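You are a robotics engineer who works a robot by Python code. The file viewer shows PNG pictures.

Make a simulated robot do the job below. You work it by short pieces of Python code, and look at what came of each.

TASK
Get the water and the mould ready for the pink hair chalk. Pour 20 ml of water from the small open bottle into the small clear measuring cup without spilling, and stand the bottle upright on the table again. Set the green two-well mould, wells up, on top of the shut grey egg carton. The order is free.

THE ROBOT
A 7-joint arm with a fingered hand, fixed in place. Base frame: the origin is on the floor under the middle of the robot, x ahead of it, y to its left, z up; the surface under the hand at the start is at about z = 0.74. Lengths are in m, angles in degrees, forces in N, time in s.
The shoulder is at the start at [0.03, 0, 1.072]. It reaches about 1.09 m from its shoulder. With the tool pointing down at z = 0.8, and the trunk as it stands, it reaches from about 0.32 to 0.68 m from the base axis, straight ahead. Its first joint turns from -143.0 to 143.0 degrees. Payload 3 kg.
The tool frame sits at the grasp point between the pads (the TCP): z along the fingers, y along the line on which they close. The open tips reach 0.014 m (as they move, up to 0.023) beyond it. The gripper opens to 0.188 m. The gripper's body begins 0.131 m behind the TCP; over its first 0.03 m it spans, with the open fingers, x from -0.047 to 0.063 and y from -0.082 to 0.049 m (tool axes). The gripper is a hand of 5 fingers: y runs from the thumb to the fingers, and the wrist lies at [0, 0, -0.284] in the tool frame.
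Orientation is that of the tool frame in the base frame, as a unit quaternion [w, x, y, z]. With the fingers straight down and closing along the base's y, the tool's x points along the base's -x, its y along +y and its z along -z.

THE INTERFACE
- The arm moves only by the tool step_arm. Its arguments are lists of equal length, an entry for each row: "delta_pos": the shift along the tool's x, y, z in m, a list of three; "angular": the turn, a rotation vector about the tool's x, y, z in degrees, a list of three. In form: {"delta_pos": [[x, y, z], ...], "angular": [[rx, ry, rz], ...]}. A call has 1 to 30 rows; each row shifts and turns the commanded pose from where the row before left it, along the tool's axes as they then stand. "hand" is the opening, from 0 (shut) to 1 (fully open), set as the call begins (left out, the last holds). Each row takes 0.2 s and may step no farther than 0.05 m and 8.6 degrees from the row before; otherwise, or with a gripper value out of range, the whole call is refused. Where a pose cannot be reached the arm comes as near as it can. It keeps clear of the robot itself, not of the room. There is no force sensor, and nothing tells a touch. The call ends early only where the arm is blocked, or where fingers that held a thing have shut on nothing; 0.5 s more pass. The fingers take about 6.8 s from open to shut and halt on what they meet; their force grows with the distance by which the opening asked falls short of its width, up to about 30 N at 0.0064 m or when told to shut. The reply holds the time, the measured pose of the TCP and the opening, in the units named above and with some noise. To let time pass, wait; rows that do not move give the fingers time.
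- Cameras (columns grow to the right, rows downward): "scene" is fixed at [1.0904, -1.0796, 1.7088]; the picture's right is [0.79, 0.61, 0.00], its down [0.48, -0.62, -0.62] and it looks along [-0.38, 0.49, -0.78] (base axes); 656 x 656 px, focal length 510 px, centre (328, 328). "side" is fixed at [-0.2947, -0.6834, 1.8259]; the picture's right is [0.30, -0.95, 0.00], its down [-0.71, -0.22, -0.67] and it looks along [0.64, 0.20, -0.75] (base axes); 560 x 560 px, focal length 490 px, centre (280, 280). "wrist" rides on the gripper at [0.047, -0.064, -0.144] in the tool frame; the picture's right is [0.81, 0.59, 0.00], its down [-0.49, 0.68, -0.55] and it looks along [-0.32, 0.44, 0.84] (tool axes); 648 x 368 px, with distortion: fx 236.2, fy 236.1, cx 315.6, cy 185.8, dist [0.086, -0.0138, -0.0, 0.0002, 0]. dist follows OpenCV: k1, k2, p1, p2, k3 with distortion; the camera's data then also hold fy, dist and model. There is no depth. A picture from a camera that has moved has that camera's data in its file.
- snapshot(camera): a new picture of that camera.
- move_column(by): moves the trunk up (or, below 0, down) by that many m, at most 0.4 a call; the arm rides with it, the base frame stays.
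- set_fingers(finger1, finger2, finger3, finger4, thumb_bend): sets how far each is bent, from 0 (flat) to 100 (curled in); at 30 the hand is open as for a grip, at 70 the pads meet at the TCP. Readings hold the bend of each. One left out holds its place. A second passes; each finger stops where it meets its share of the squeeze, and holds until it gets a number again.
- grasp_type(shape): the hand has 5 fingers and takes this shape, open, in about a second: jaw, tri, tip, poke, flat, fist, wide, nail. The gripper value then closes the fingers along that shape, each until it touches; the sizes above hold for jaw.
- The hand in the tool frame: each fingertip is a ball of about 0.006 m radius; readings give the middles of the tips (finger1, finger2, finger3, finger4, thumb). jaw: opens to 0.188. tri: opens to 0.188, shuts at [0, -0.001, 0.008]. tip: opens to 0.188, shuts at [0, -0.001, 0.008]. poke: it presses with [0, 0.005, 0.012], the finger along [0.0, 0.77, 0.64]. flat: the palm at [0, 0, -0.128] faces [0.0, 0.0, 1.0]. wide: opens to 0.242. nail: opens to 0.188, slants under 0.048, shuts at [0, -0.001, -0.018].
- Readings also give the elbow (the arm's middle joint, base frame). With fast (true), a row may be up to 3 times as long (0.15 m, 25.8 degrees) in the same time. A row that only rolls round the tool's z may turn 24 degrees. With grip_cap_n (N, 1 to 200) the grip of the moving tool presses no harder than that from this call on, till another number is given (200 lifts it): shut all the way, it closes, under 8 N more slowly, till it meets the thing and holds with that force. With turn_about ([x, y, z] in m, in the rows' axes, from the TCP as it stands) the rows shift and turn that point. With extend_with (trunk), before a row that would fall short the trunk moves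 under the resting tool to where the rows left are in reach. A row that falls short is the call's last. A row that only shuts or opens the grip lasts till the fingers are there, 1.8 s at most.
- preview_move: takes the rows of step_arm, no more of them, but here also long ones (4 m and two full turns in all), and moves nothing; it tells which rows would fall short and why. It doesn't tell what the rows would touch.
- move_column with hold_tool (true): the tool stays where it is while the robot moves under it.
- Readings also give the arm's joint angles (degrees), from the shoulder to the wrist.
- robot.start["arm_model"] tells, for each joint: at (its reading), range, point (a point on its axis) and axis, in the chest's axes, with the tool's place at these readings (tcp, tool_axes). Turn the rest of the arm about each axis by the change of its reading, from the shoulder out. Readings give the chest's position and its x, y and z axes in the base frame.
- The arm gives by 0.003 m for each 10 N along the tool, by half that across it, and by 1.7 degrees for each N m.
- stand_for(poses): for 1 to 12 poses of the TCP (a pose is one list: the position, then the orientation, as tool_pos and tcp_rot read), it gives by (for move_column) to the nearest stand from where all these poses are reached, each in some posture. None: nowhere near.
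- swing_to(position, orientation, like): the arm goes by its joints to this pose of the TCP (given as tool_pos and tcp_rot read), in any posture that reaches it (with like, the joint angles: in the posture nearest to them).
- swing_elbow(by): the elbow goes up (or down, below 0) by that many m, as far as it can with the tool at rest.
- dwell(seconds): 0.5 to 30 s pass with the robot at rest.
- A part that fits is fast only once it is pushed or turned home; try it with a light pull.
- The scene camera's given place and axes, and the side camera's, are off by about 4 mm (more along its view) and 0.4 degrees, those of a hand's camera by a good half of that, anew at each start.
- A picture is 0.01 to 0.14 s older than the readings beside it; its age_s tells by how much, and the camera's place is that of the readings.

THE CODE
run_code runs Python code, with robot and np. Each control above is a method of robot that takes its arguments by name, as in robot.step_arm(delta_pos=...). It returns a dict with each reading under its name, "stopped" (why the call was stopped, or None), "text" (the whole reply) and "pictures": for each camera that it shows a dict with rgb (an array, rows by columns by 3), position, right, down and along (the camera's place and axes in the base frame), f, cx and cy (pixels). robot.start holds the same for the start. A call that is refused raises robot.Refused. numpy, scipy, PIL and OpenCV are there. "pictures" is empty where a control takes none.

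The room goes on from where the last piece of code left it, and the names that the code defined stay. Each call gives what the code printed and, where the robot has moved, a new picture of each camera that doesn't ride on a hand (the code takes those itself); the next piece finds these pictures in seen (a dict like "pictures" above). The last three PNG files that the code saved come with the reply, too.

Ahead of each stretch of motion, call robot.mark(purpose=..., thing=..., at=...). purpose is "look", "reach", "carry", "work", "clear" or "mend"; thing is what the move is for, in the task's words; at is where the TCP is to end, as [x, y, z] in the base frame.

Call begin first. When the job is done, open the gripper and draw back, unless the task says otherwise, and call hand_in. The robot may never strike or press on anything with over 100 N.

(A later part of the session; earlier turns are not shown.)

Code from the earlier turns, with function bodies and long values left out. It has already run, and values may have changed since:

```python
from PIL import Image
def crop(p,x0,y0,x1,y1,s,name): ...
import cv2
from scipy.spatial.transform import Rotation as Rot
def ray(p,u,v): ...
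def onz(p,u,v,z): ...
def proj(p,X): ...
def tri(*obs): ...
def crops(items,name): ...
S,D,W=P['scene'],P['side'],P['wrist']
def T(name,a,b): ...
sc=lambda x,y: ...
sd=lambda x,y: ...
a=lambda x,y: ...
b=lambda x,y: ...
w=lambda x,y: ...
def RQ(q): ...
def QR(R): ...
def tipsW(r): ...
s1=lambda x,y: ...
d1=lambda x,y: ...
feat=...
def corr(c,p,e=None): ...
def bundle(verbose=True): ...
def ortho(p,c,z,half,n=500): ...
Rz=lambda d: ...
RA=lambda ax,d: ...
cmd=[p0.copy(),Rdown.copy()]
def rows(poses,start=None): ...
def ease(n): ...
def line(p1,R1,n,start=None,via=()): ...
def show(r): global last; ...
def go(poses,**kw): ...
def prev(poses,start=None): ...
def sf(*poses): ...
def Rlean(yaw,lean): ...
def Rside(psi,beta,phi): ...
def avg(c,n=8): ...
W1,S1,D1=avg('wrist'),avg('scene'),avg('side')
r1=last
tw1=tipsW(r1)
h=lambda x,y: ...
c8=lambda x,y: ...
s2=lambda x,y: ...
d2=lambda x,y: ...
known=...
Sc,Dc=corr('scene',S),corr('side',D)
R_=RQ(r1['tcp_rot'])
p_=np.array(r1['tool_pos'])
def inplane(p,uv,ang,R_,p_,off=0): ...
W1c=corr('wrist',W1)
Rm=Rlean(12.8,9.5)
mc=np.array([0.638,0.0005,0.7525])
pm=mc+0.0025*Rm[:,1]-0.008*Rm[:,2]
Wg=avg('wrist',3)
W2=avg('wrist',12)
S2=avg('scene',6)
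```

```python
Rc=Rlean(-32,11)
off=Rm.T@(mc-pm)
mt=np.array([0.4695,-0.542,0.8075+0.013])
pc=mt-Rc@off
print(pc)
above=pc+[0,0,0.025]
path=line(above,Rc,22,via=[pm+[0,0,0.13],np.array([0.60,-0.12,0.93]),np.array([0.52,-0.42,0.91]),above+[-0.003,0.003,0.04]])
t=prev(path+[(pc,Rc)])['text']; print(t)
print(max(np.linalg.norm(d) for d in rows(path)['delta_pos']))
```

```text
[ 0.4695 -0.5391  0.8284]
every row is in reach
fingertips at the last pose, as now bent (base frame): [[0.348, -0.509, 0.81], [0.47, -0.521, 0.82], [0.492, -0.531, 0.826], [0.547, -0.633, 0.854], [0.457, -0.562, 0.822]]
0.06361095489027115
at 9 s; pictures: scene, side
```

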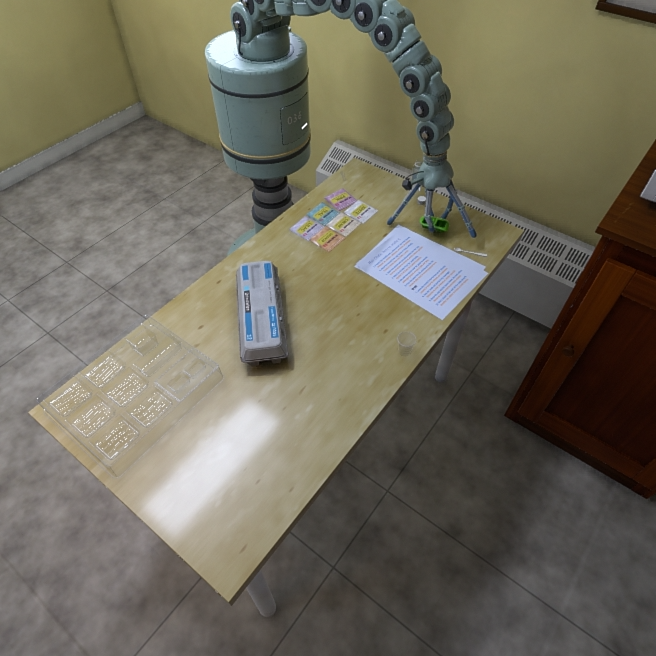

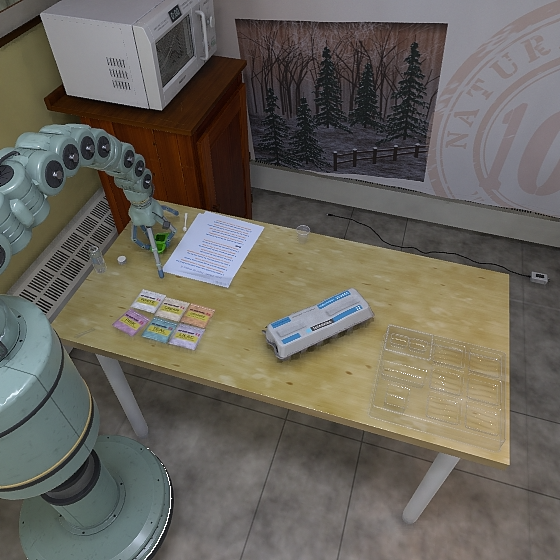

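```python
def timed(fn,vmax=0.04,wmax=7.0,ramp=4,nmin=3):
    ss=np.linspace(0,1,401); ps=[fn(s) for s in ss]
    c=np.concatenate([[0],np.cumsum([max(np.linalg.norm(b_[0]-a_[0])/vmax,np.degrees(Rot.from_matrix(a_[1].T@b_[1]).magnitude())/wmax,1e-9) for a_,b_ in zip(ps,ps[1:])])])
    n=nmin
    while True:
        t=np.arange(n)+.5; v=np.sin(np.pi/2*np.minimum(1,np.minimum(t,n-t)/ramp))**1.5
        if v.sum()>=c[-1]: break
        n+=1
    return [fn(s) for s in np.interp(np.cumsum(v)/v.sum()*c[-1],c,ss)]
def bez(p1,R1,via=(),start=None,r0=0.,r1=1.):
    p,R=start if start is not None else cmd
    C=np.array([p,*via,p1],float); rv=Rot.from_matrix(R1@R.T).as_rotvec(); R=R.copy()
    def fn(s):
        c=C.copy()
        while len(c)>1: c=c[:-1]*(1-s)+c[1:]*s
        u=np.clip((s-r0)/(r1-r0),0,1); u=0.5*u+0.5*u*u*(3-2*u)
        return c[0],Rot.from_rotvec(rv*u).as_matrix()@R
    return fn
path=timed(bez(above,Rc,via=[pm+[0,0,0.13],np.array([0.60,-0.12,0.93]),np.array([0.52,-0.42,0.91]),above+[-0.003,0.003,0.04]],r0=0.1,r1=0.95),vmax=0.036,ramp=6)
print(len(path)); t=prev(path)['text']; print(t)
if t.startswith('every'):
    robot.mark(purpose='carry',thing='green two-well mould',at=[float(v) for v in pc])
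    go(path)
    W3,S3,D3=avg('wrist'),avg('scene',4),avg('side',4); r3=last
    crops([(W3,(0,0,648,368),2)],'a.png')
    crops([(S3,(215,240,315,370),7),(D3,(265,250,385,370),7)],'b.png')
```

```text
24
every row is in reach
fingertips at the last pose, as now bent (base frame): [[0.348, -0.509, 0.835], [0.47, -0.521, 0.845], [0.492, -0.531, 0.851], [0.547, -0.633, 0.878], [0.457, -0.562, 0.847]]
t 14.0 stopped None pos [0.4696, -0.5383, 0.855] err [0.0001 0.0008 0.0016] aerr [ 0.12 -0.14  0.06] open 0.0377 
 bend [25.0, 65.0, 63.0, 25.0, 61.0] tips [[0.103, -0.0327, 0.0043], [0.0113, 0.0163, 0.0065], [-0.0144, 0.019, 0.0069], [-0.1034, -0.0334, 0.0059], [0.0006, -0.0261, 0.006]] 
 q [39.9, 30.2, 8.9, 1.4, 5.3, 24.7, -116.8] trunk [-0.18, 0.31] elbow [0.3105, -0.3434, 1.2255]
at 14 s; pictures: scene, side, a.png, b.png
```

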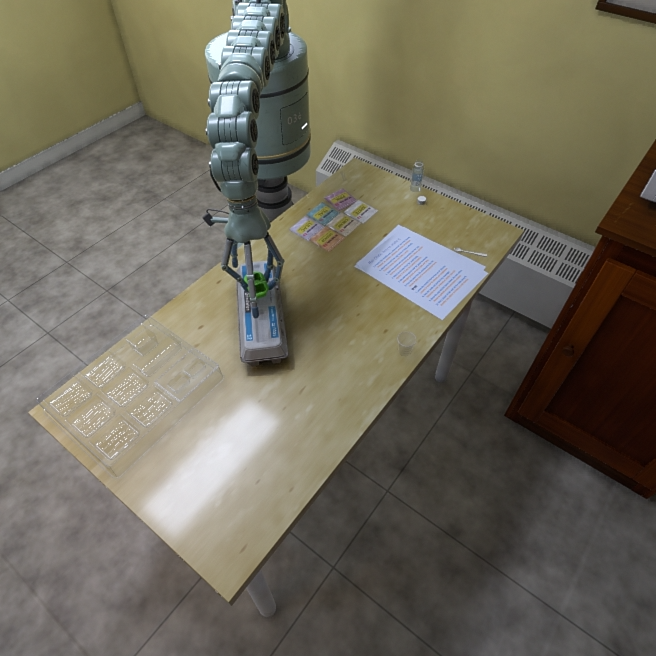

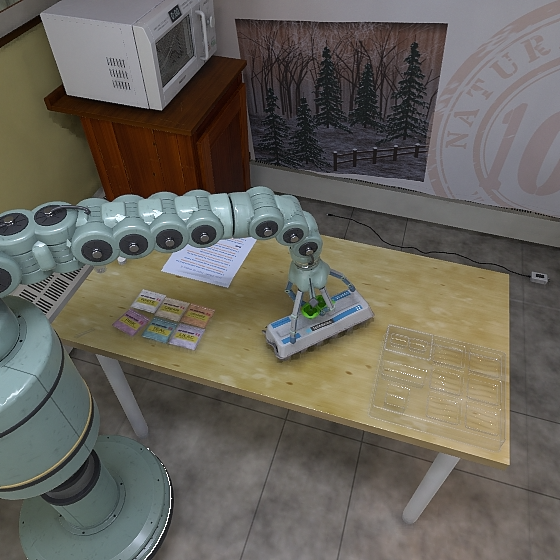

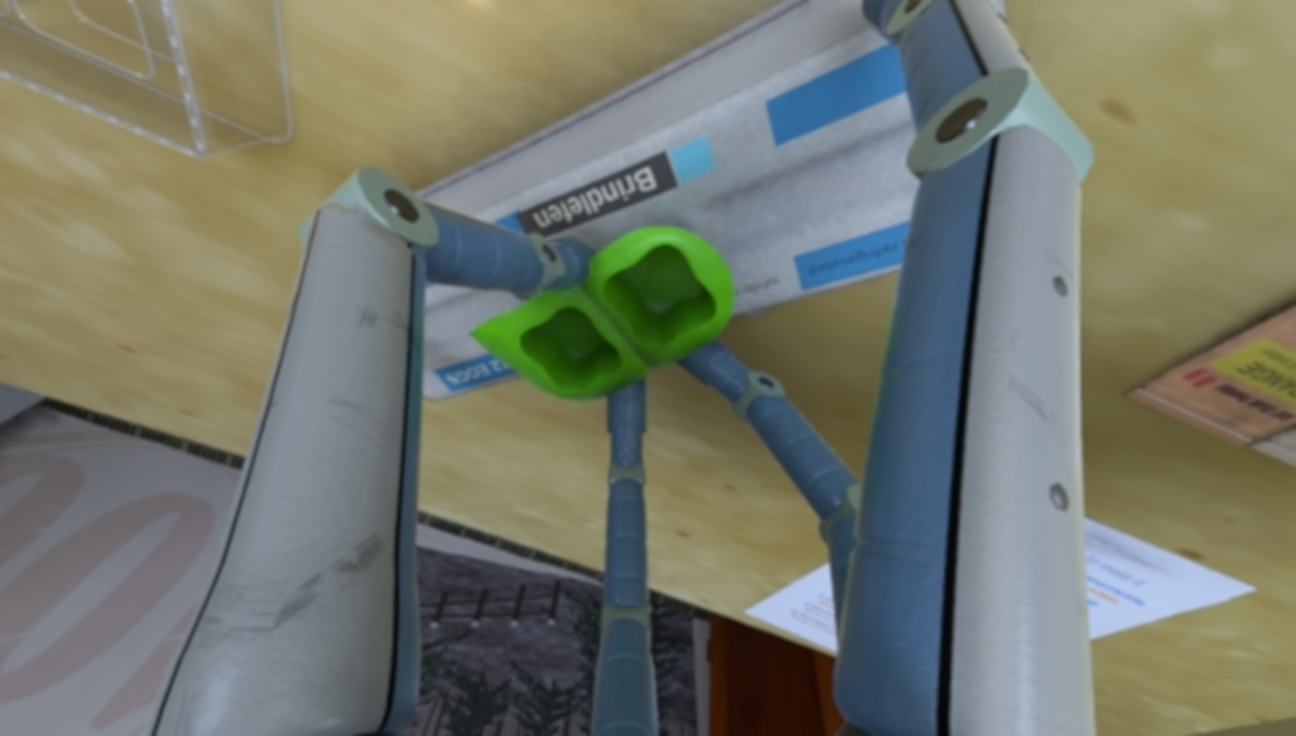

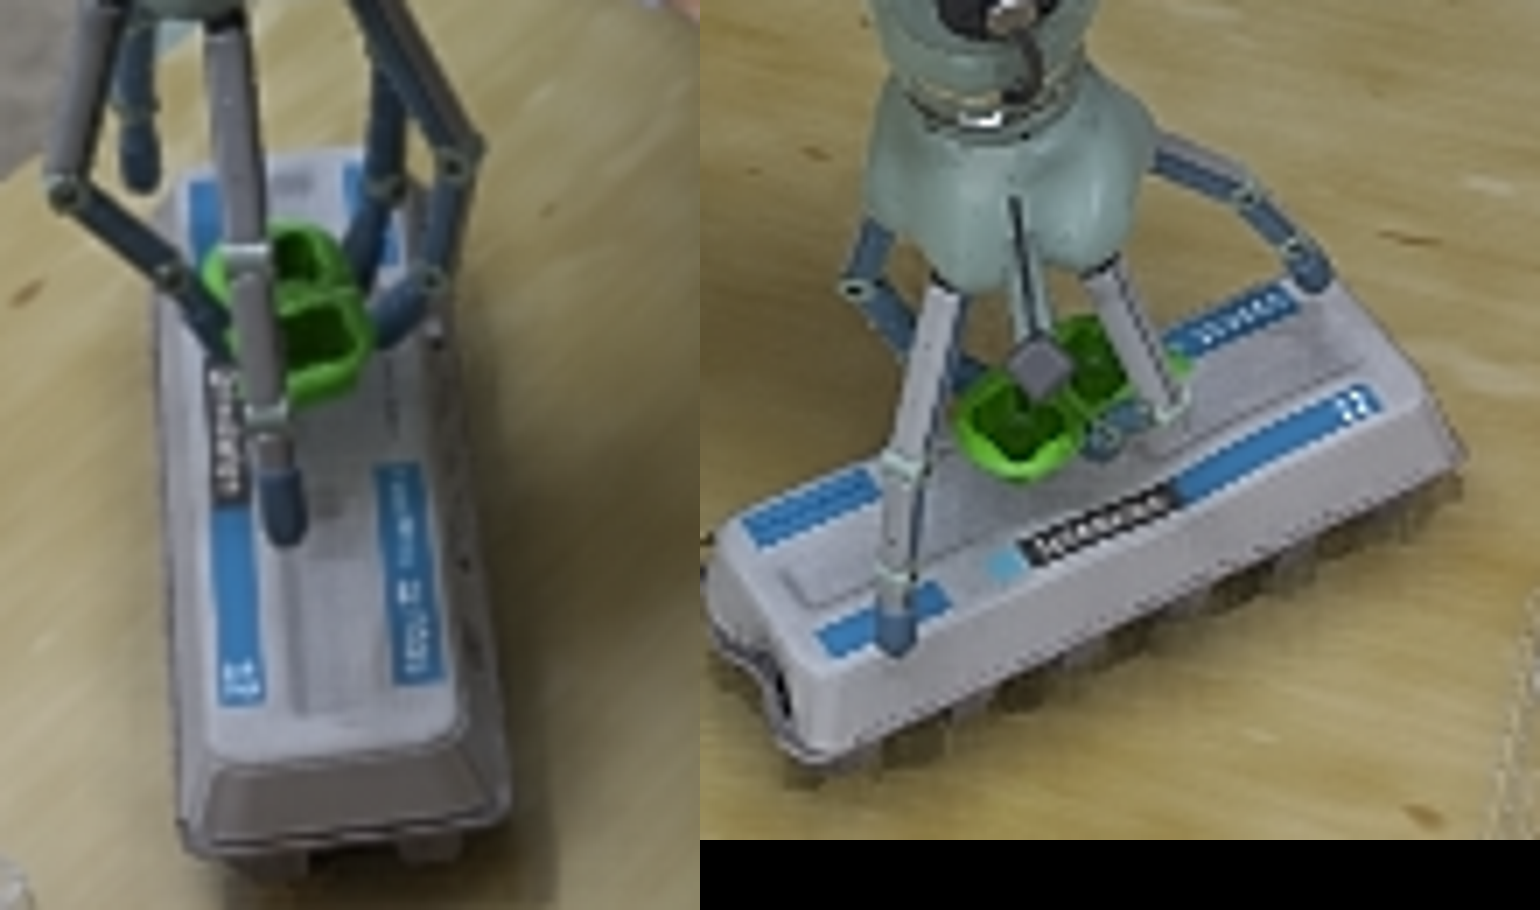

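```python
feat['cyan'].append(('wrist',W3,h(692,160)))
feat['c6']=[('wrist',W3,h(777,146)),('scene',S,sc(201,208)),('side',D,sd(936,404))]
feat['c7']=[('wrist',W3,h(765,103)),('scene',S,sc(160,213)),('side',D,sd(953,430))]
feat['c8']=[('wrist',W3,h(793,257)),('scene',S,sc(317,202)),('side',D,sd(885,319))]
feat['c9']=[('wrist',W3,h(802,291)),('scene',S,sc(364,196)),('side',D,sd(867,292))]
feat['c4'].append(('wrist',W3,h(449,393)))
feat['pap2']=[('wrist',W3,h(744,612)),('scene',S,(280+975/6,170+901/6))]
feat['paper'].append(('wrist',W3,h(1257,590)))
feat['orange']=[('wrist',W3,h(1124,393)),('scene',S,(280+291/6,170+492/6))]
feat['corner'].append(('wrist',Wg,h(430,571))); feat['paper'].append(('wrist',Wg,h(875,24))); feat['tipm'].append(('wrist',Wg,(230+62/5,100+328/5)))
tw3=tipsW(r3); s3=lambda x,y:(215+x/7,240+y/7); d3=lambda x,y:(265+(x-700)/7,250+y/7)
known+=[('scene',S3,s3(143,177),tw3[0]),('scene',S3,s3(286,524),tw3[3]),('side',D3,d3(896,638),tw3[0]),('side',D3,d3(1313,277),tw3[3])]
F=bundle()
o=ortho(corr('wrist',W3),(0.44,-0.53),0.8075,0.125,1000)
Rc2=Rlean(-29,11)
for X in list(pc+np.array(r3['fingertips'])@Rc2.T)+[mt]:
    cv2.circle(o,(int(500+(X[0]-0.44)*4000),int(500-(X[1]+0.53)*4000)),26,(255,0,0),2)
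Image.fromarray(o).save('a.png')
print(prev([(pc,Rc2)])['text'])
```

```text
rms 0.702661659014752 max 3.3670726133622075
scene [-0.0019 -0.0001  0.0013] [-0.1618 -0.1264  0.0256]
side [0.0002 0.0012 0.0034] [-0.2034  0.0749 -0.0426]
wrist [0.0018 0.0017 0.002 ] [-0.1781  0.0486 -0.0306]
cap [0.551  0.0798 0.753 ]
paper [ 0.5512 -0.0485  0.7391]
spoon [ 0.8127 -0.0117  0.7424]
w1 [ 0.6197 -0.0042  0.7591]
w2 [0.6564 0.0048 0.7599]
tipm [ 0.6866 -0.0134  0.7587]
cuprim [ 0.8038 -0.419   0.7855]
mouth [0.5023 0.1221 0.8277]
cyan [ 0.4235 -0.538   0.8071]
c1 [ 0.3632 -0.4896  0.8089]
c2 [ 0.4134 -0.4389  0.8077]
c3 [ 0.5341 -0.655   0.8087]
c4 [ 0.5839 -0.6055  0.8095]
corner [0.8498 0.1496 0.741 ]
knot [0.6823 0.1433 0.7398]
c6 [ 0.4086 -0.5145  0.8077]
c7 [ 0.3995 -0.5247  0.8081]
c8 [ 0.4393 -0.4876  0.808 ]
c9 [ 0.4502 -0.4762  0.8078]
pap2 [ 0.829  -0.2837  0.7397]
orange [ 0.4614 -0.2636  0.7406]
every row is in reach
fingertips at the last pose, as now bent (base frame): [[0.366, -0.52, 0.804], [0.469, -0.521, 0.82], [0.492, -0.53, 0.825], [0.543, -0.618, 0.843], [0.458, -0.563, 0.822]]
at 14 s; pictures: scene, side, a.png
```

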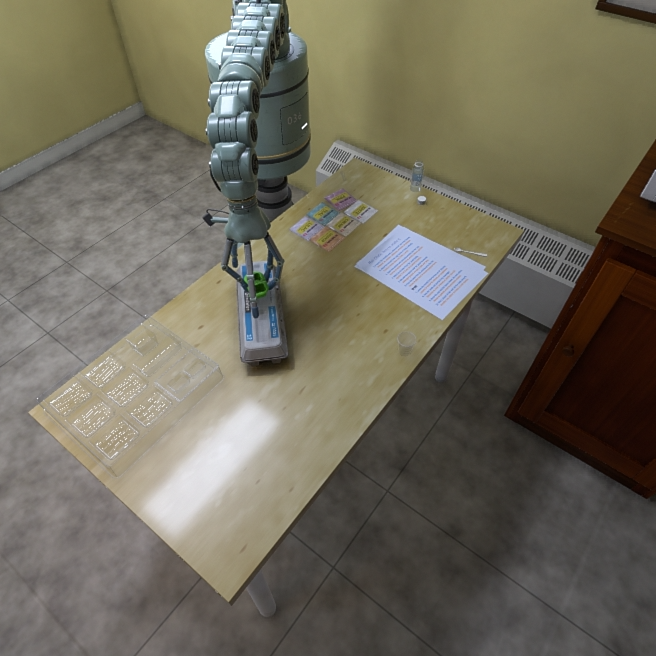

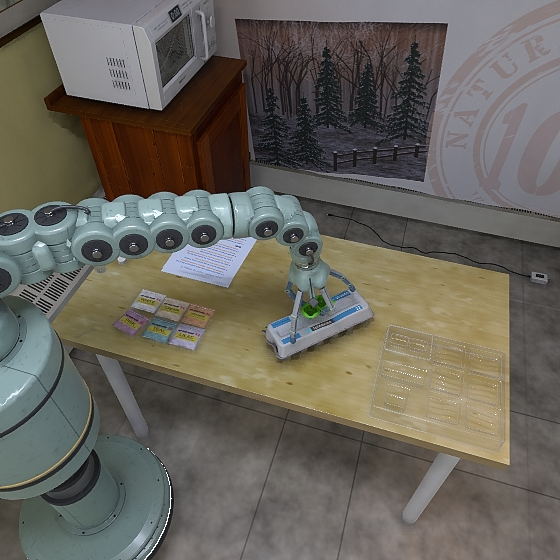

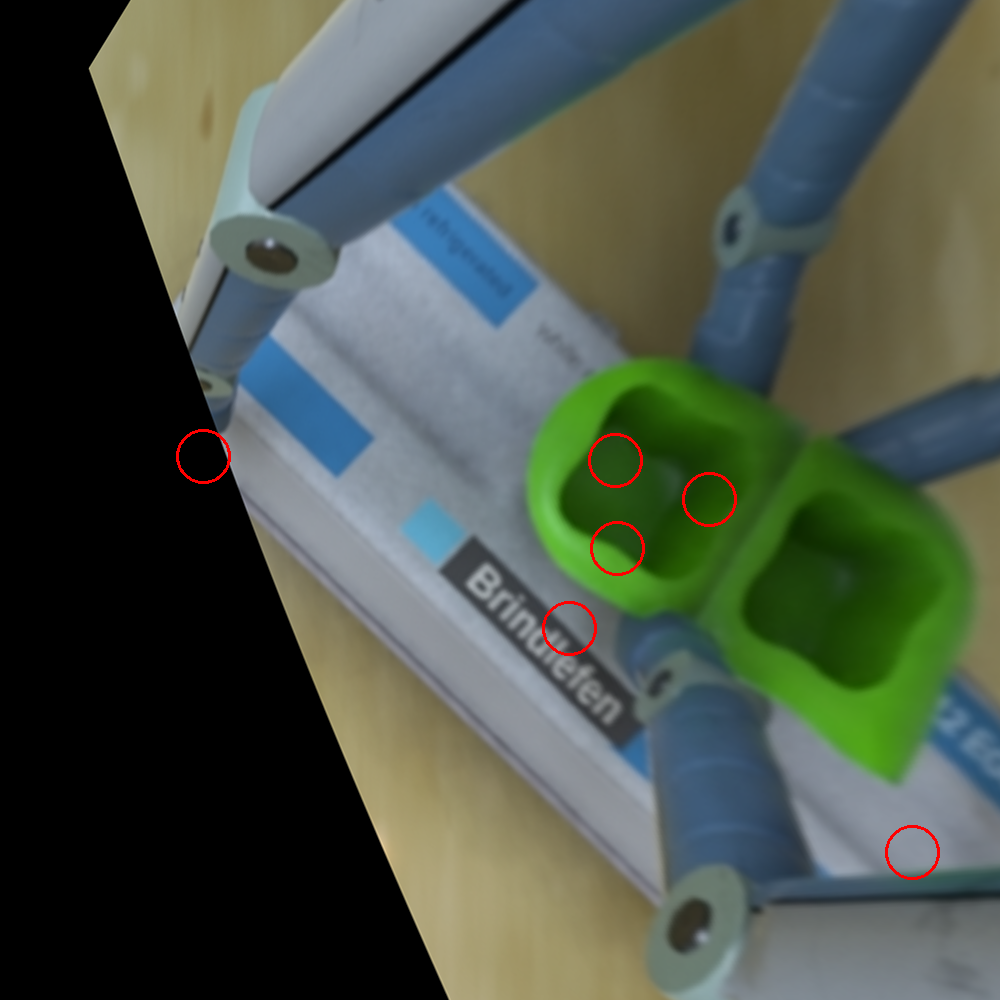

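```python
pc=np.array([0.469,-0.5405,0.8280])
robot.mark(purpose='carry',thing='green two-well mould',at=[float(v) for v in pc])
go(line(pc,Rc2,6))
robot.mark(purpose='clear',thing='green two-well mould',at=[float(v) for v in pc])
go([(pc,Rc2)],hand=0.45)
W4,S4,D4=avg('wrist'),avg('scene',4),avg('side',4); r4=last
crops([(W4,(0,0,648,368),2)],'a.png')
crops([(S4,(215,240,315,370),7),(D4,(265,250,385,370),7)],'b.png')
```

```text
t 15.8 stopped None pos [0.4691, -0.5418, 0.8279] err [ 0.0001 -0.0013 -0.0001] aerr [ 0.1  -0.05  0.05] open 0.0375 
 bend [25.0, 65.0, 63.0, 25.0, 61.0] tips [[0.103, -0.0327, 0.0043], [0.0111, 0.0155, 0.0071], [-0.0144, 0.019, 0.0069], [-0.1034, -0.0334, 0.0059], [0.0006, -0.0261, 0.006]] 
 q [41.6, 31.9, 8.0, 0.0, 7.2, 25.0, -119.9] trunk [-0.18, 0.31] elbow [0.3061, -0.3453, 1.198]
t 17.5 stopped None pos [0.4692, -0.5418, 0.828] err [ 0.0002 -0.0013  0.    ] aerr [ 0.1  -0.05  0.05] open 0.0848 
 bend [1.0, 52.0, 52.0, 0.0, 52.0] tips [[0.133, -0.0431, -0.0133], [0.0281, 0.0385, 0.0072], [-0.028, 0.0385, 0.0072], [-0.1377, -0.0451, -0.0177], [-0.0002, -0.0484, 0.0064]] 
 q [41.6, 31.9, 8.1, 0.1, 7.2, 24.9, -120.0] trunk [-0.18, 0.31] elbow [0.3061, -0.3453, 1.198]
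at 18 s; pictures: scene, side, a.png, b.png
```

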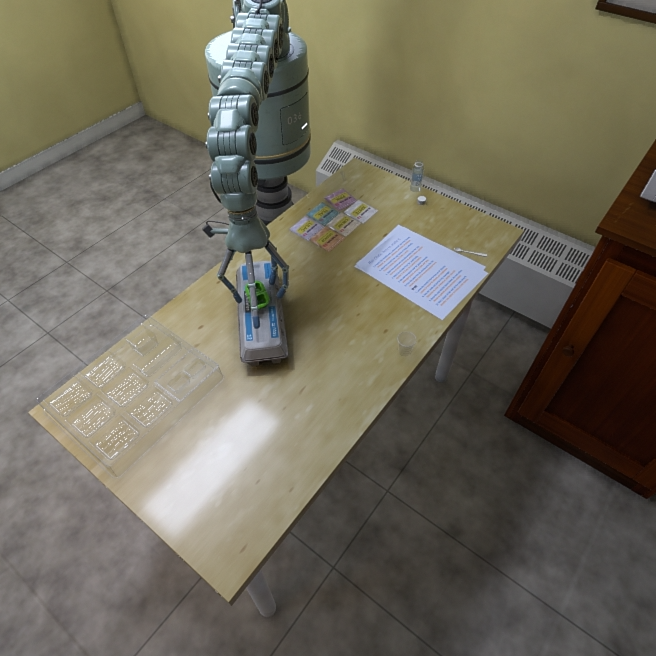

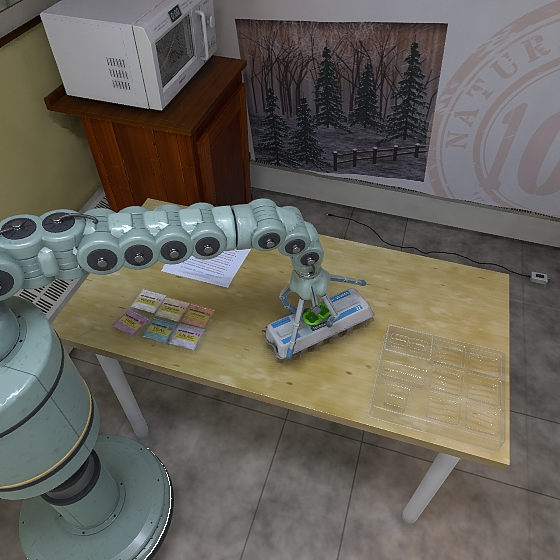

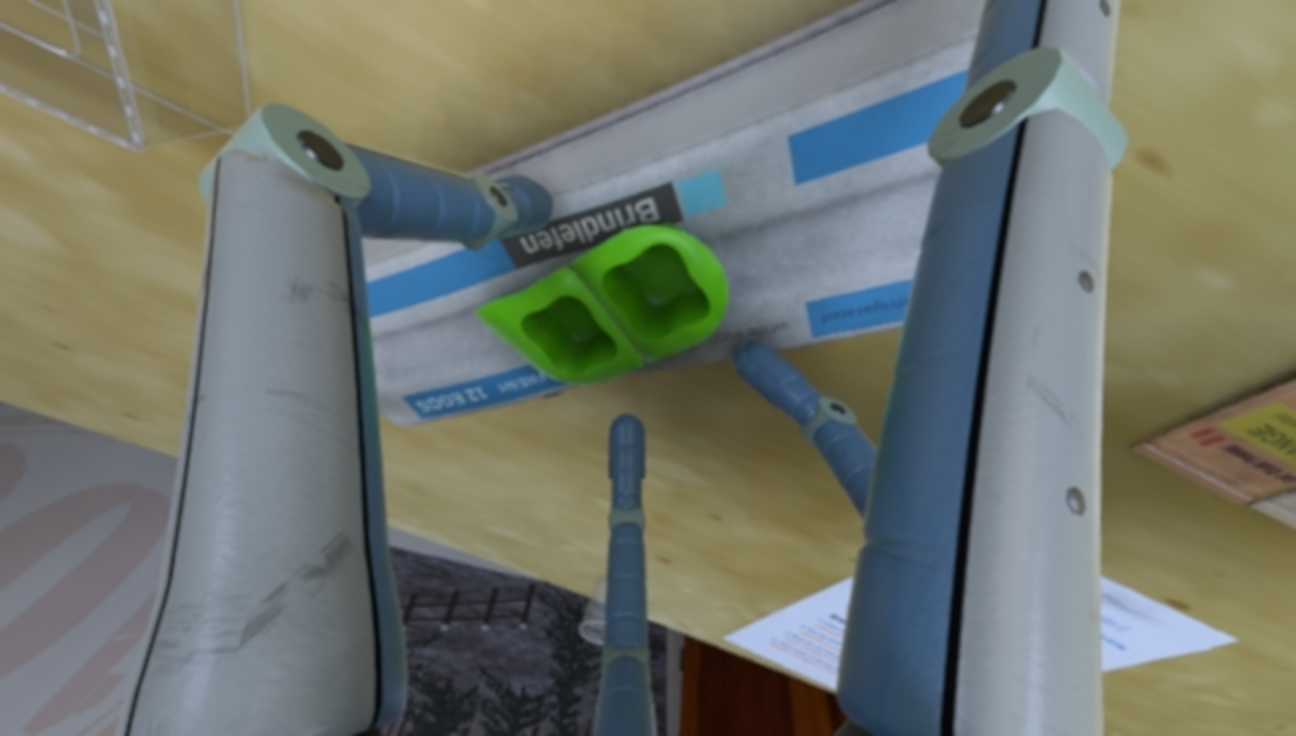

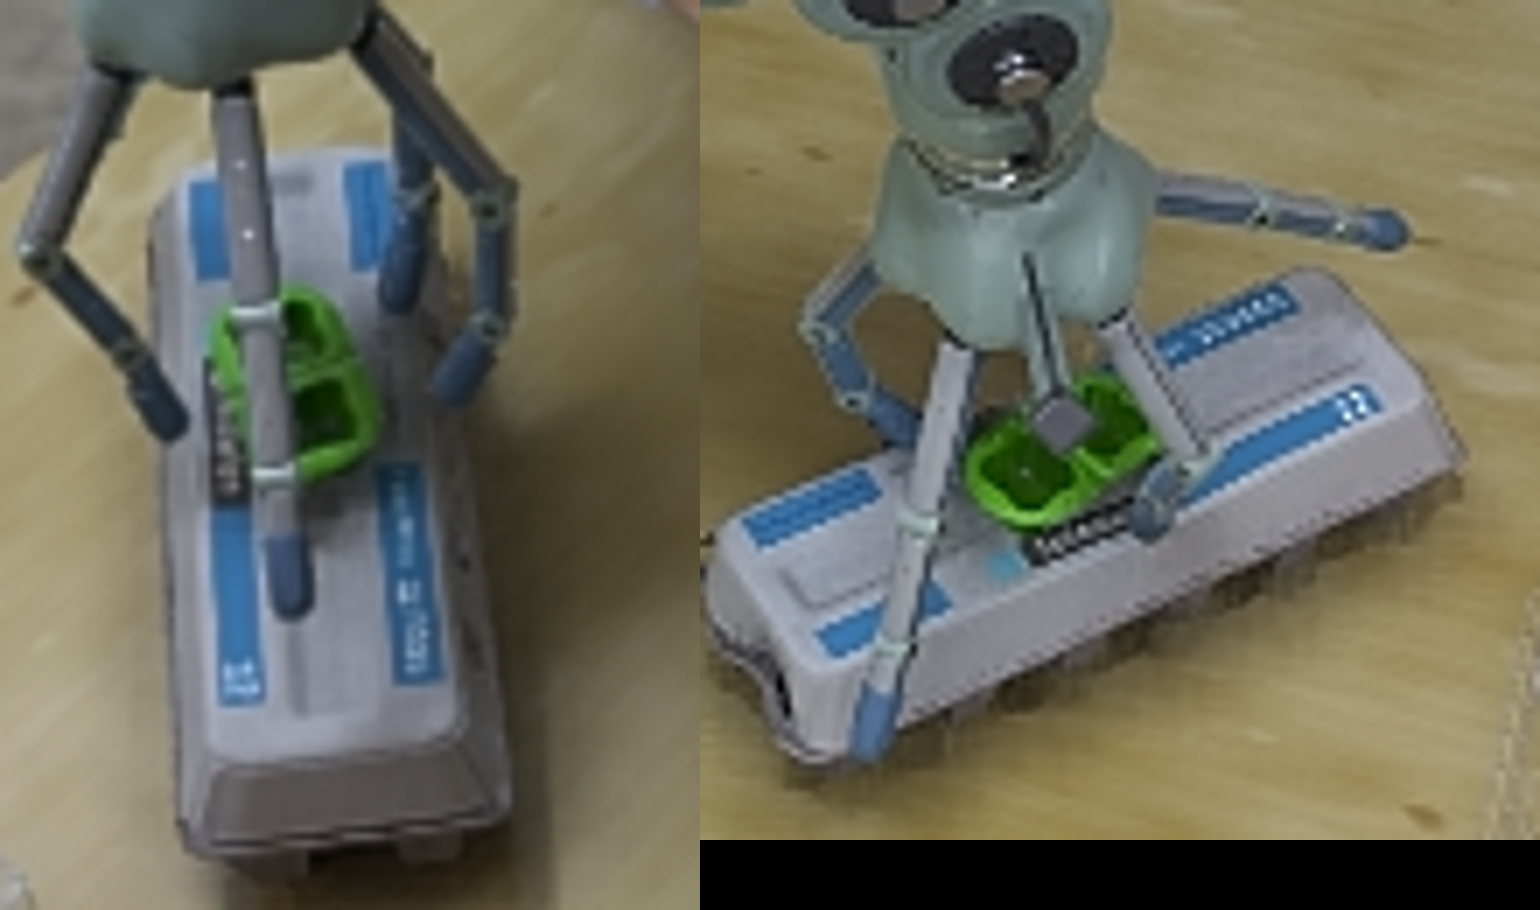

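```python
W2c=corr('wrist',W2); Sc,Dc=corr('scene',S),corr('side',D); W1c=corr('wrist',W1); Wc=corr('wrist',W)
k7=lambda x,y:(515+x/7,200+y/7)
bc=F['mouth'][:2]
def sil(p,uv,c):
    o,d=ray(p,*uv); t=((c-o[:2])@d[:2])/(d[:2]@d[:2]); X=o+t*d; n=np.array([-d[1],d[0]])/np.hypot(*d[:2]); return round((X[:2]-c)@n,4),round(X[2],4)
print('R',[sil(W2c,k7(*q),bc) for q in [(320,118),(530,328),(780,600),(930,752)]])
print('L',[sil(W2c,k7(*q),bc) for q in [(138,500),(295,725),(365,850),(480,1010),(640,1125)]])
def circ(p,pts,z):
    X=np.array([onz(p,*q,z)[:2] for q in pts]); A=np.c_[2*X,np.ones(len(X))]; s=np.linalg.lstsq(A,(X**2).sum(1),rcond=None)[0]; r=np.sqrt(s[2]+s[:2]@s[:2]); return s[:2],round(r,4),round(np.std(np.linalg.norm(X-s[:2],axis=1)),4)
ws=[k7(*q) for q in [(368,820),(420,878),(520,897),(650,902),(800,878),(900,835),(925,770),(850,722),(700,706),(550,722),(430,760)]]
for z in (0.795,0.8,0.803,0.806,0.81): print(z,circ(W2c,ws,z))
def facing(p,c,hw,z0,z1,s=8000):
    d=np.array(c[:2])-p['position'][:2]; d/=np.linalg.norm(d); n=np.array([d[1],-d[0]])
    U,Z=np.meshgrid(np.arange(-hw,hw,1/s),np.arange(z1,z0,-1/s))
    uv=proj(p,np.stack([c[0]+U.ravel()*n[0],c[1]+U.ravel()*n[1],Z.ravel()],1))-0.5
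    o=cv2.remap(p['rgb'],uv[:,0].reshape(U.shape).astype(np.float32),uv[:,1].reshape(U.shape).astype(np.float32),cv2.INTER_CUBIC)
    for z in np.arange(np.ceil(z0*100)/100,z1,0.01):
        y=int((z1-z)*s); cv2.line(o,(0,y),(15,y),(255,0,0),1); cv2.putText(o,'%.2f'%z,(17,y+4),0,0.4,(255,0,0),1)
    for u in (-0.02,-0.01,0,0.01,0.02):
        x=int((u+hw)*s); cv2.line(o,(x,0),(x,20),(255,0,0),1); cv2.line(o,(x,o.shape[0]-20),(x,o.shape[0]),(255,0,0),1)
    return o
Image.fromarray(np.hstack([facing(p,bc,0.025,0.725,0.84) for p in (W2c,W1c,Sc,Dc)])).save('a.png')
cc=F['cuprim'][:2]
Image.fromarray(np.hstack([facing(p,cc,0.03,0.71,0.82) for p in (corr('wrist',W4),Sc,Dc)])).save('b.png')
```

```text
R [(np.float64(0.0165), np.float64(0.7393)), (np.float64(0.0169), np.float64(0.7663)), (np.float64(0.0163), np.float64(0.7923)), (np.float64(0.0165), np.float64(0.8042))]
L [(np.float64(-0.0159), np.float64(0.7733)), (np.float64(-0.0157), np.float64(0.7954)), (np.float64(-0.0166), np.float64(0.8056)), (np.float64(-0.0162), np.float64(0.8172)), (np.float64(-0.0119), np.float64(0.8248))]
0.795 (array([0.4932, 0.1439]), np.float64(0.0177), np.float64(0.0004))
0.8 (array([0.4978, 0.1329]), np.float64(0.0168), np.float64(0.0003))
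0.803 (array([0.5005, 0.1262]), np.float64(0.0162), np.float64(0.0003))
0.806 (array([0.5033, 0.1196]), np.float64(0.0157), np.float64(0.0003))
0.81 (array([0.507 , 0.1107]), np.float64(0.015), np.float64(0.0003))
at 18 s; pictures: a.png, b.png
```

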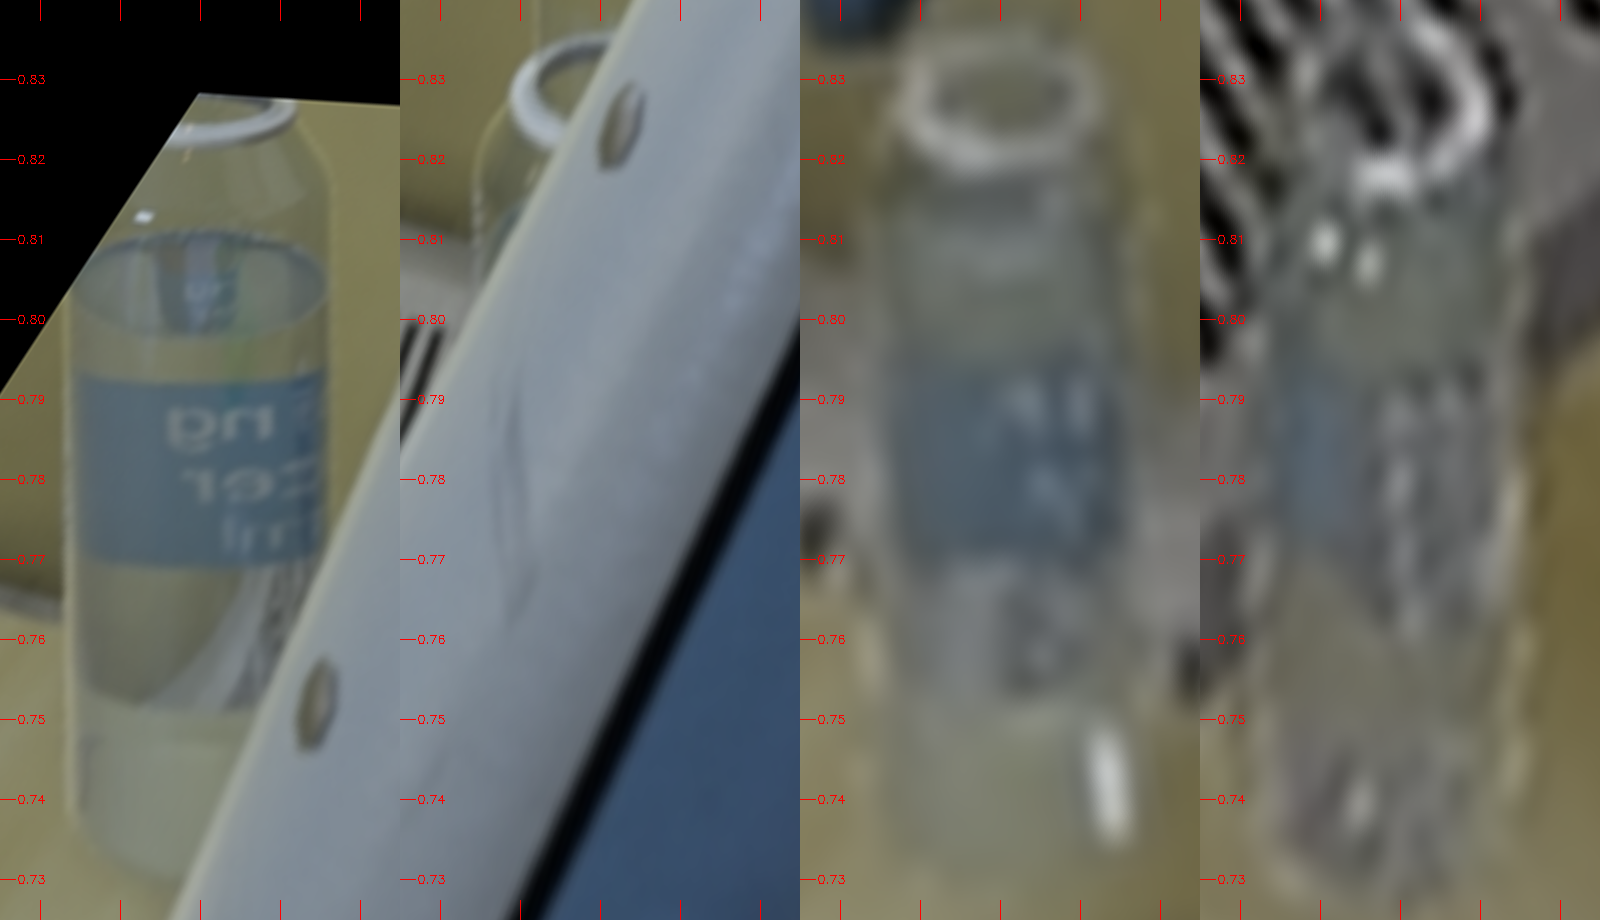

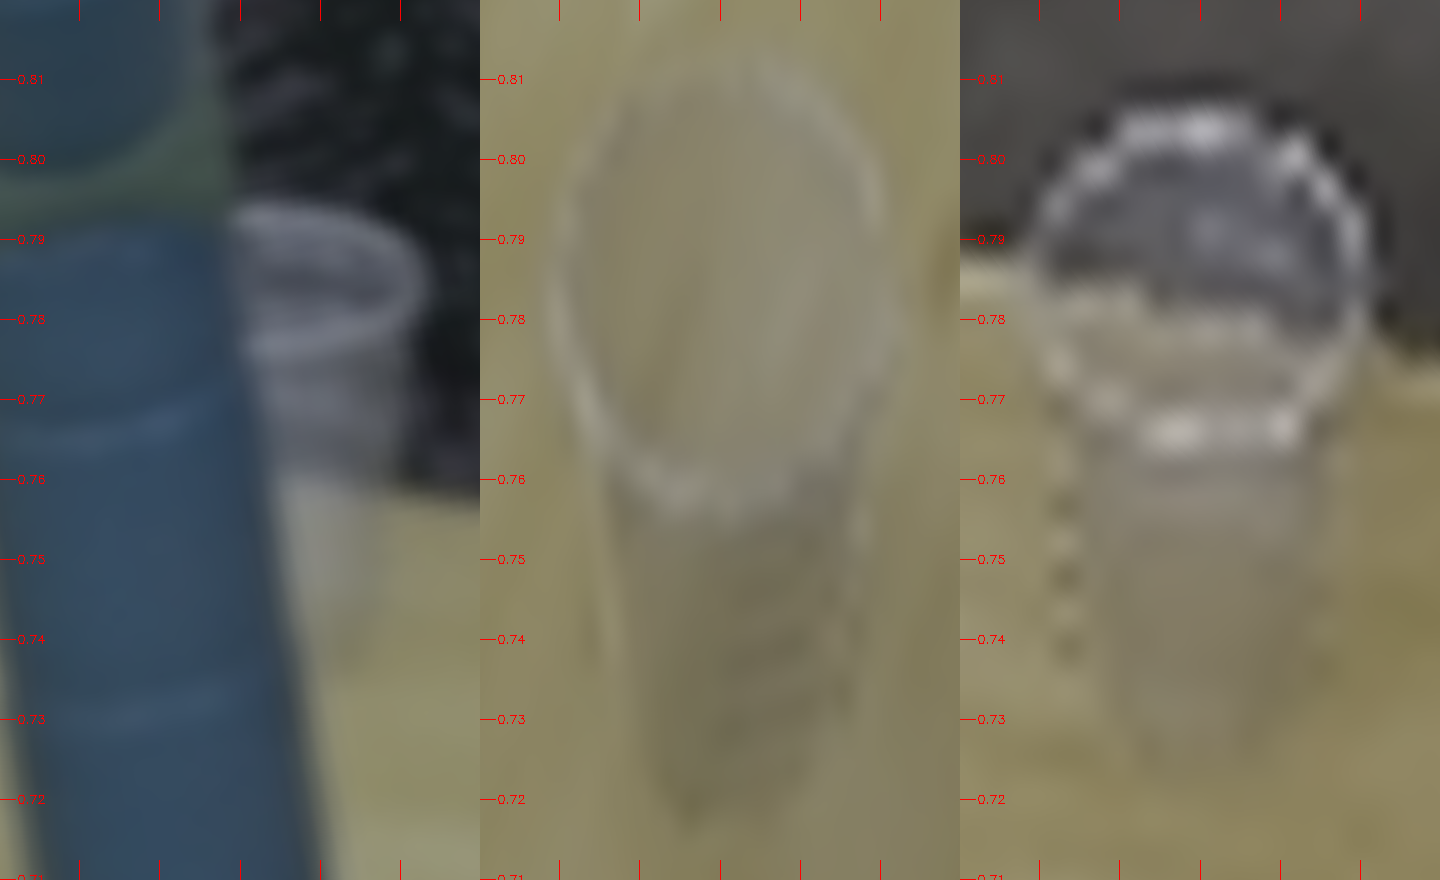

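```python
R3,p3=RQ(r3['tcp_rot']),np.array(r3['tool_pos']); S3c=corr('scene',S3); W3c=corr('wrist',W3)
print('thumb61',inplane(S3c,s3(65,192),270,R3,p3,-0.008),inplane(S3c,s3(168,276),270,R3,p3,-0.007),inplane(W3c,h(401,205),270,R3,p3,0.008),inplane(W3c,h(549,252),270,R3,p3,0.007))
FA=np.array([-18,54,126,198,270.])
tab=np.array([ # tip r, tip z, j3 r, j3 z, j2 r, j2 z
[0.006,0.007,0.028,-0.021,0.060,-0.058],[0.026,0.007,0.044,-0.023,0.069,-0.064],[0.049,0.008,0.061,-0.026,0.0767,-0.071],[0.100,0.008,0.097,-0.027,0.080,-0.072],[0.1275,-0.003,0.110,-0.033,0.083,-0.074],[0.1446,-0.0175,0.120,-0.043,0.0874,-0.0772]])
def handpts(rs):
    out=[]
    for i,(a_,r) in enumerate(zip(np.radians(FA),rs)):
        v=[np.interp(r,tab[:,0],tab[:,k]) for k in range(6)]
        J=np.array([[v[0],v[1]],[v[2],v[3]],[v[4],v[5]],[0.035,-0.13]]); rad=[0.0065,0.008,0.009,0.009]
        for k in range(3):
            for t in np.linspace(0,1,14):
                q=J[k]*(1-t)+J[k+1]*t; out.append([q[0]*np.cos(a_),q[0]*np.sin(a_),q[1],rad[k]*(1-t)+rad[k+1]*t,i])
    return np.array(out)
TZ=0.7397; BH=0.088; CH=0.0458; cc=np.array([0.8038,-0.419])
Rw=np.stack([W1c['right'],W1c['down'],W1c['along']],1); camR=RQ(r1['tcp_rot']).T@Rw; camp=RQ(r1['tcp_rot']).T@(W1c['position']-np.array(r1['tool_pos'])); print(camp)
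def wcam(p,R):
    q=dict(W); q['position']=p+R@camp; q['right'],q['down'],q['along']=(R@camR).T; return q
def grip(phi,beta,single,hg):
    top=np.array([np.cos(np.radians(phi)),np.sin(np.radians(phi)),0]); u=np.cos(np.radians(beta))*top-np.sin(np.radians(beta))*np.array([0,0,1.])
    g=np.array([0,0,0.006]); rs=np.zeros(5)
    for i,a_ in enumerate(FA):
        d=abs((a_-FA[single]+180)%360-180)
        rs[i]=0.0225 if d<1 else 0.0255 if d>140 else (0.1446 if np.cos(np.radians(a_-phi))>0 else 0.046)
    return dict(u=u,base=g-hg*u,rs=rs)
def pourR(u,theta,head,gam,side):
    z=Rz(head)@np.array([np.cos(np.radians(gam)),0,-np.sin(np.radians(gam))]); th=np.radians(theta)
    cd=(u[2]-np.cos(th)*z[2])/(np.sin(th)*np.cos(np.radians(gam))); al=head+side*np.degrees(np.arccos(cd))
    U=Rz(al)@np.array([np.sin(th),0,np.cos(th)])
    return Rot.align_vectors([z,U],[[0,0,1],u])[0].as_matrix(),al
def lipT(G,R,r=0.0115):
    U=R@G['u']; dn=-(np.array([0,0,1.])-U[2]*U); dn/=np.linalg.norm(dn); return G['base']+BH*G['u']+r*(R.T@dn)
def cupdist(X):
    r=np.hypot(X[:,0]-cc[0],X[:,1]-cc[1]); hh=X[:,2]-TZ
    hs=np.linspace(0,CH,24); rr=0.016+hs/CH*0.0065
    return np.min(np.hypot(r[:,None]-rr,hh[:,None]-hs),1)
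def ring(c,u,r,n=40):
    e1=np.cross(u,[0.3,0.5,0.81]); e1/=np.linalg.norm(e1); e2=np.cross(u,e1); t=np.linspace(0,2*np.pi,n)[:,None]; return np.array(c)+r*(np.cos(t)*e1+np.sin(t)*e2)
def botpts(G,p,R): return [ring(p+R@(G['base']+hh*G['u']),R@G['u'],r) for hh,r in [(0,.0165),(0.02,.0165),(0.04,.0165),(0.05,.0165),(0.06,.0165),(0.065,.0165),(0.07,.0165),(0.074,.0165),(0.0775,.0165),(0.088,.012)]]
def sim(G,p,R,label=''):
    c=wcam(p,R); im=np.full((368,648,3),230,np.uint8); H=handpts(G['rs']); X=p+H[:,:3]@R.T
    for hh,r,col in [(0,.0155,(0,0,0)),(0.024,.018,(0,0,255)),(CH,.0215,(0,0,0))]:
        cv2.polylines(im,[proj(c,ring([*cc,TZ+hh],np.array([0,0,1.]),r)).astype(np.int32)],True,col,1)
    for B in botpts(G,p,R): cv2.polylines(im,[proj(c,B).astype(np.int32)],True,(0,160,0),1)
    ov=im.copy(); c2={k:v for k,v in c.items()}
    for x,hh in zip(X,H):
        dz=(x-c['position'])@c['along']; uv=proj(c,x)[0]
        if np.linalg.norm(x-c['position'])/dz<2.2: cv2.circle(ov,tuple(int(v) for v in uv),int(236*hh[3]/dz),(200,80,80),-1)
    im=(0.4*im+0.6*ov).astype(np.uint8); cv2.putText(im,label,(5,360),0,0.6,(0,0,0),1)
    return im,(cupdist(X)-H[:,3]).min(),(X[:,2]-H[:,3]).min()-TZ,cupdist(np.vstack(botpts(G,p,R))).min()
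ims=[]
for phi,single,side in [(0,4,1),(-72,3,1),(-36,1,-1),(144,1,1),(0,4,-1),(-108,0,-1)]:
    G=grip(phi,35,single,0.05)
    for th in (64,78):
        R,al=pourR(G['u'],th,-28.5-side*8,24,side)
        lip=np.array([*cc,TZ+CH+(0.018 if th<70 else 0.014)])-0.007*Rz(al)[:,0]; p=lip-R@lipT(G,R)
        im,dc,dt,db=sim(G,p,R,f'{phi} {side}'); print(phi,side,th,'al',round(al),p,'cup',round(dc,4),'table',round(dt,4),'bottle-cup',round(db,4),sf((p,R))['by'])
    ims.append(im)
Image.fromarray(np.vstack([np.hstack(ims[i:i+2]) for i in (0,2,4)])).save('a.png')
```

```text
thumb61 (np.float64(0.06714219947229601), np.float64(-0.0687505389592451)) (np.float64(0.042000394338783595), np.float64(-0.028043676925497474)) (np.float64(0.06618316752479428), np.float64(-0.0646842639500118)) (np.float64(0.04024613274367782), np.float64(-0.022677894684799))
[ 0.0464 -0.0624 -0.1429]
0 1 64 al 82 [ 0.7932 -0.4615  0.7996] cup 0.0035 table 0.0173 bottle-cup 0.0045 -0.1
0 1 78 al 87 [ 0.7967 -0.4622  0.8053] cup 0.011 table 0.0206 bottle-cup 0.0055 -0.1
-72 1 64 al 82 [ 0.7932 -0.4615  0.7996] cup 0.0035 table 0.0173 bottle-cup 0.0045 -0.1
-72 1 78 al 87 [ 0.7967 -0.4622  0.8053] cup 0.011 table 0.0206 bottle-cup 0.0055 -0.1
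-36 -1 64 al -139 [ 0.8337 -0.3869  0.7996] cup 0.0035 table 0.0173 bottle-cup 0.0046 -0.1
-36 -1 78 al -144 [ 0.8362 -0.3895  0.8053] cup 0.011 table 0.0206 bottle-cup 0.0055 -0.1
144 1 64 al 82 [ 0.7932 -0.4615  0.7996] cup 0.0035 table 0.0173 bottle-cup 0.0045 -0.1
144 1 78 al 87 [ 0.7967 -0.4622  0.8053] cup 0.011 table 0.0206 bottle-cup 0.0055 -0.1
0 -1 64 al -139 [ 0.8337 -0.3869  0.7996] cup -0.0073 table 0.0179 bottle-cup 0.0046 -0.1
0 -1 78 al -144 [ 0.8362 -0.3895  0.8053] cup -0.0074 table 0.0305 bottle-cup 0.0055 -0.1
-108 -1 64 al -139 [ 0.8337 -0.3869  0.7996] cup 0.0035 table 0.0173 bottle-cup 0.0046 -0.1
-108 -1 78 al -144 [ 0.8362 -0.3895  0.8053] cup 0.011 table 0.0206 bottle-cup 0.0055 -0.1
at 18 s; pictures: scene, side, a.png
```

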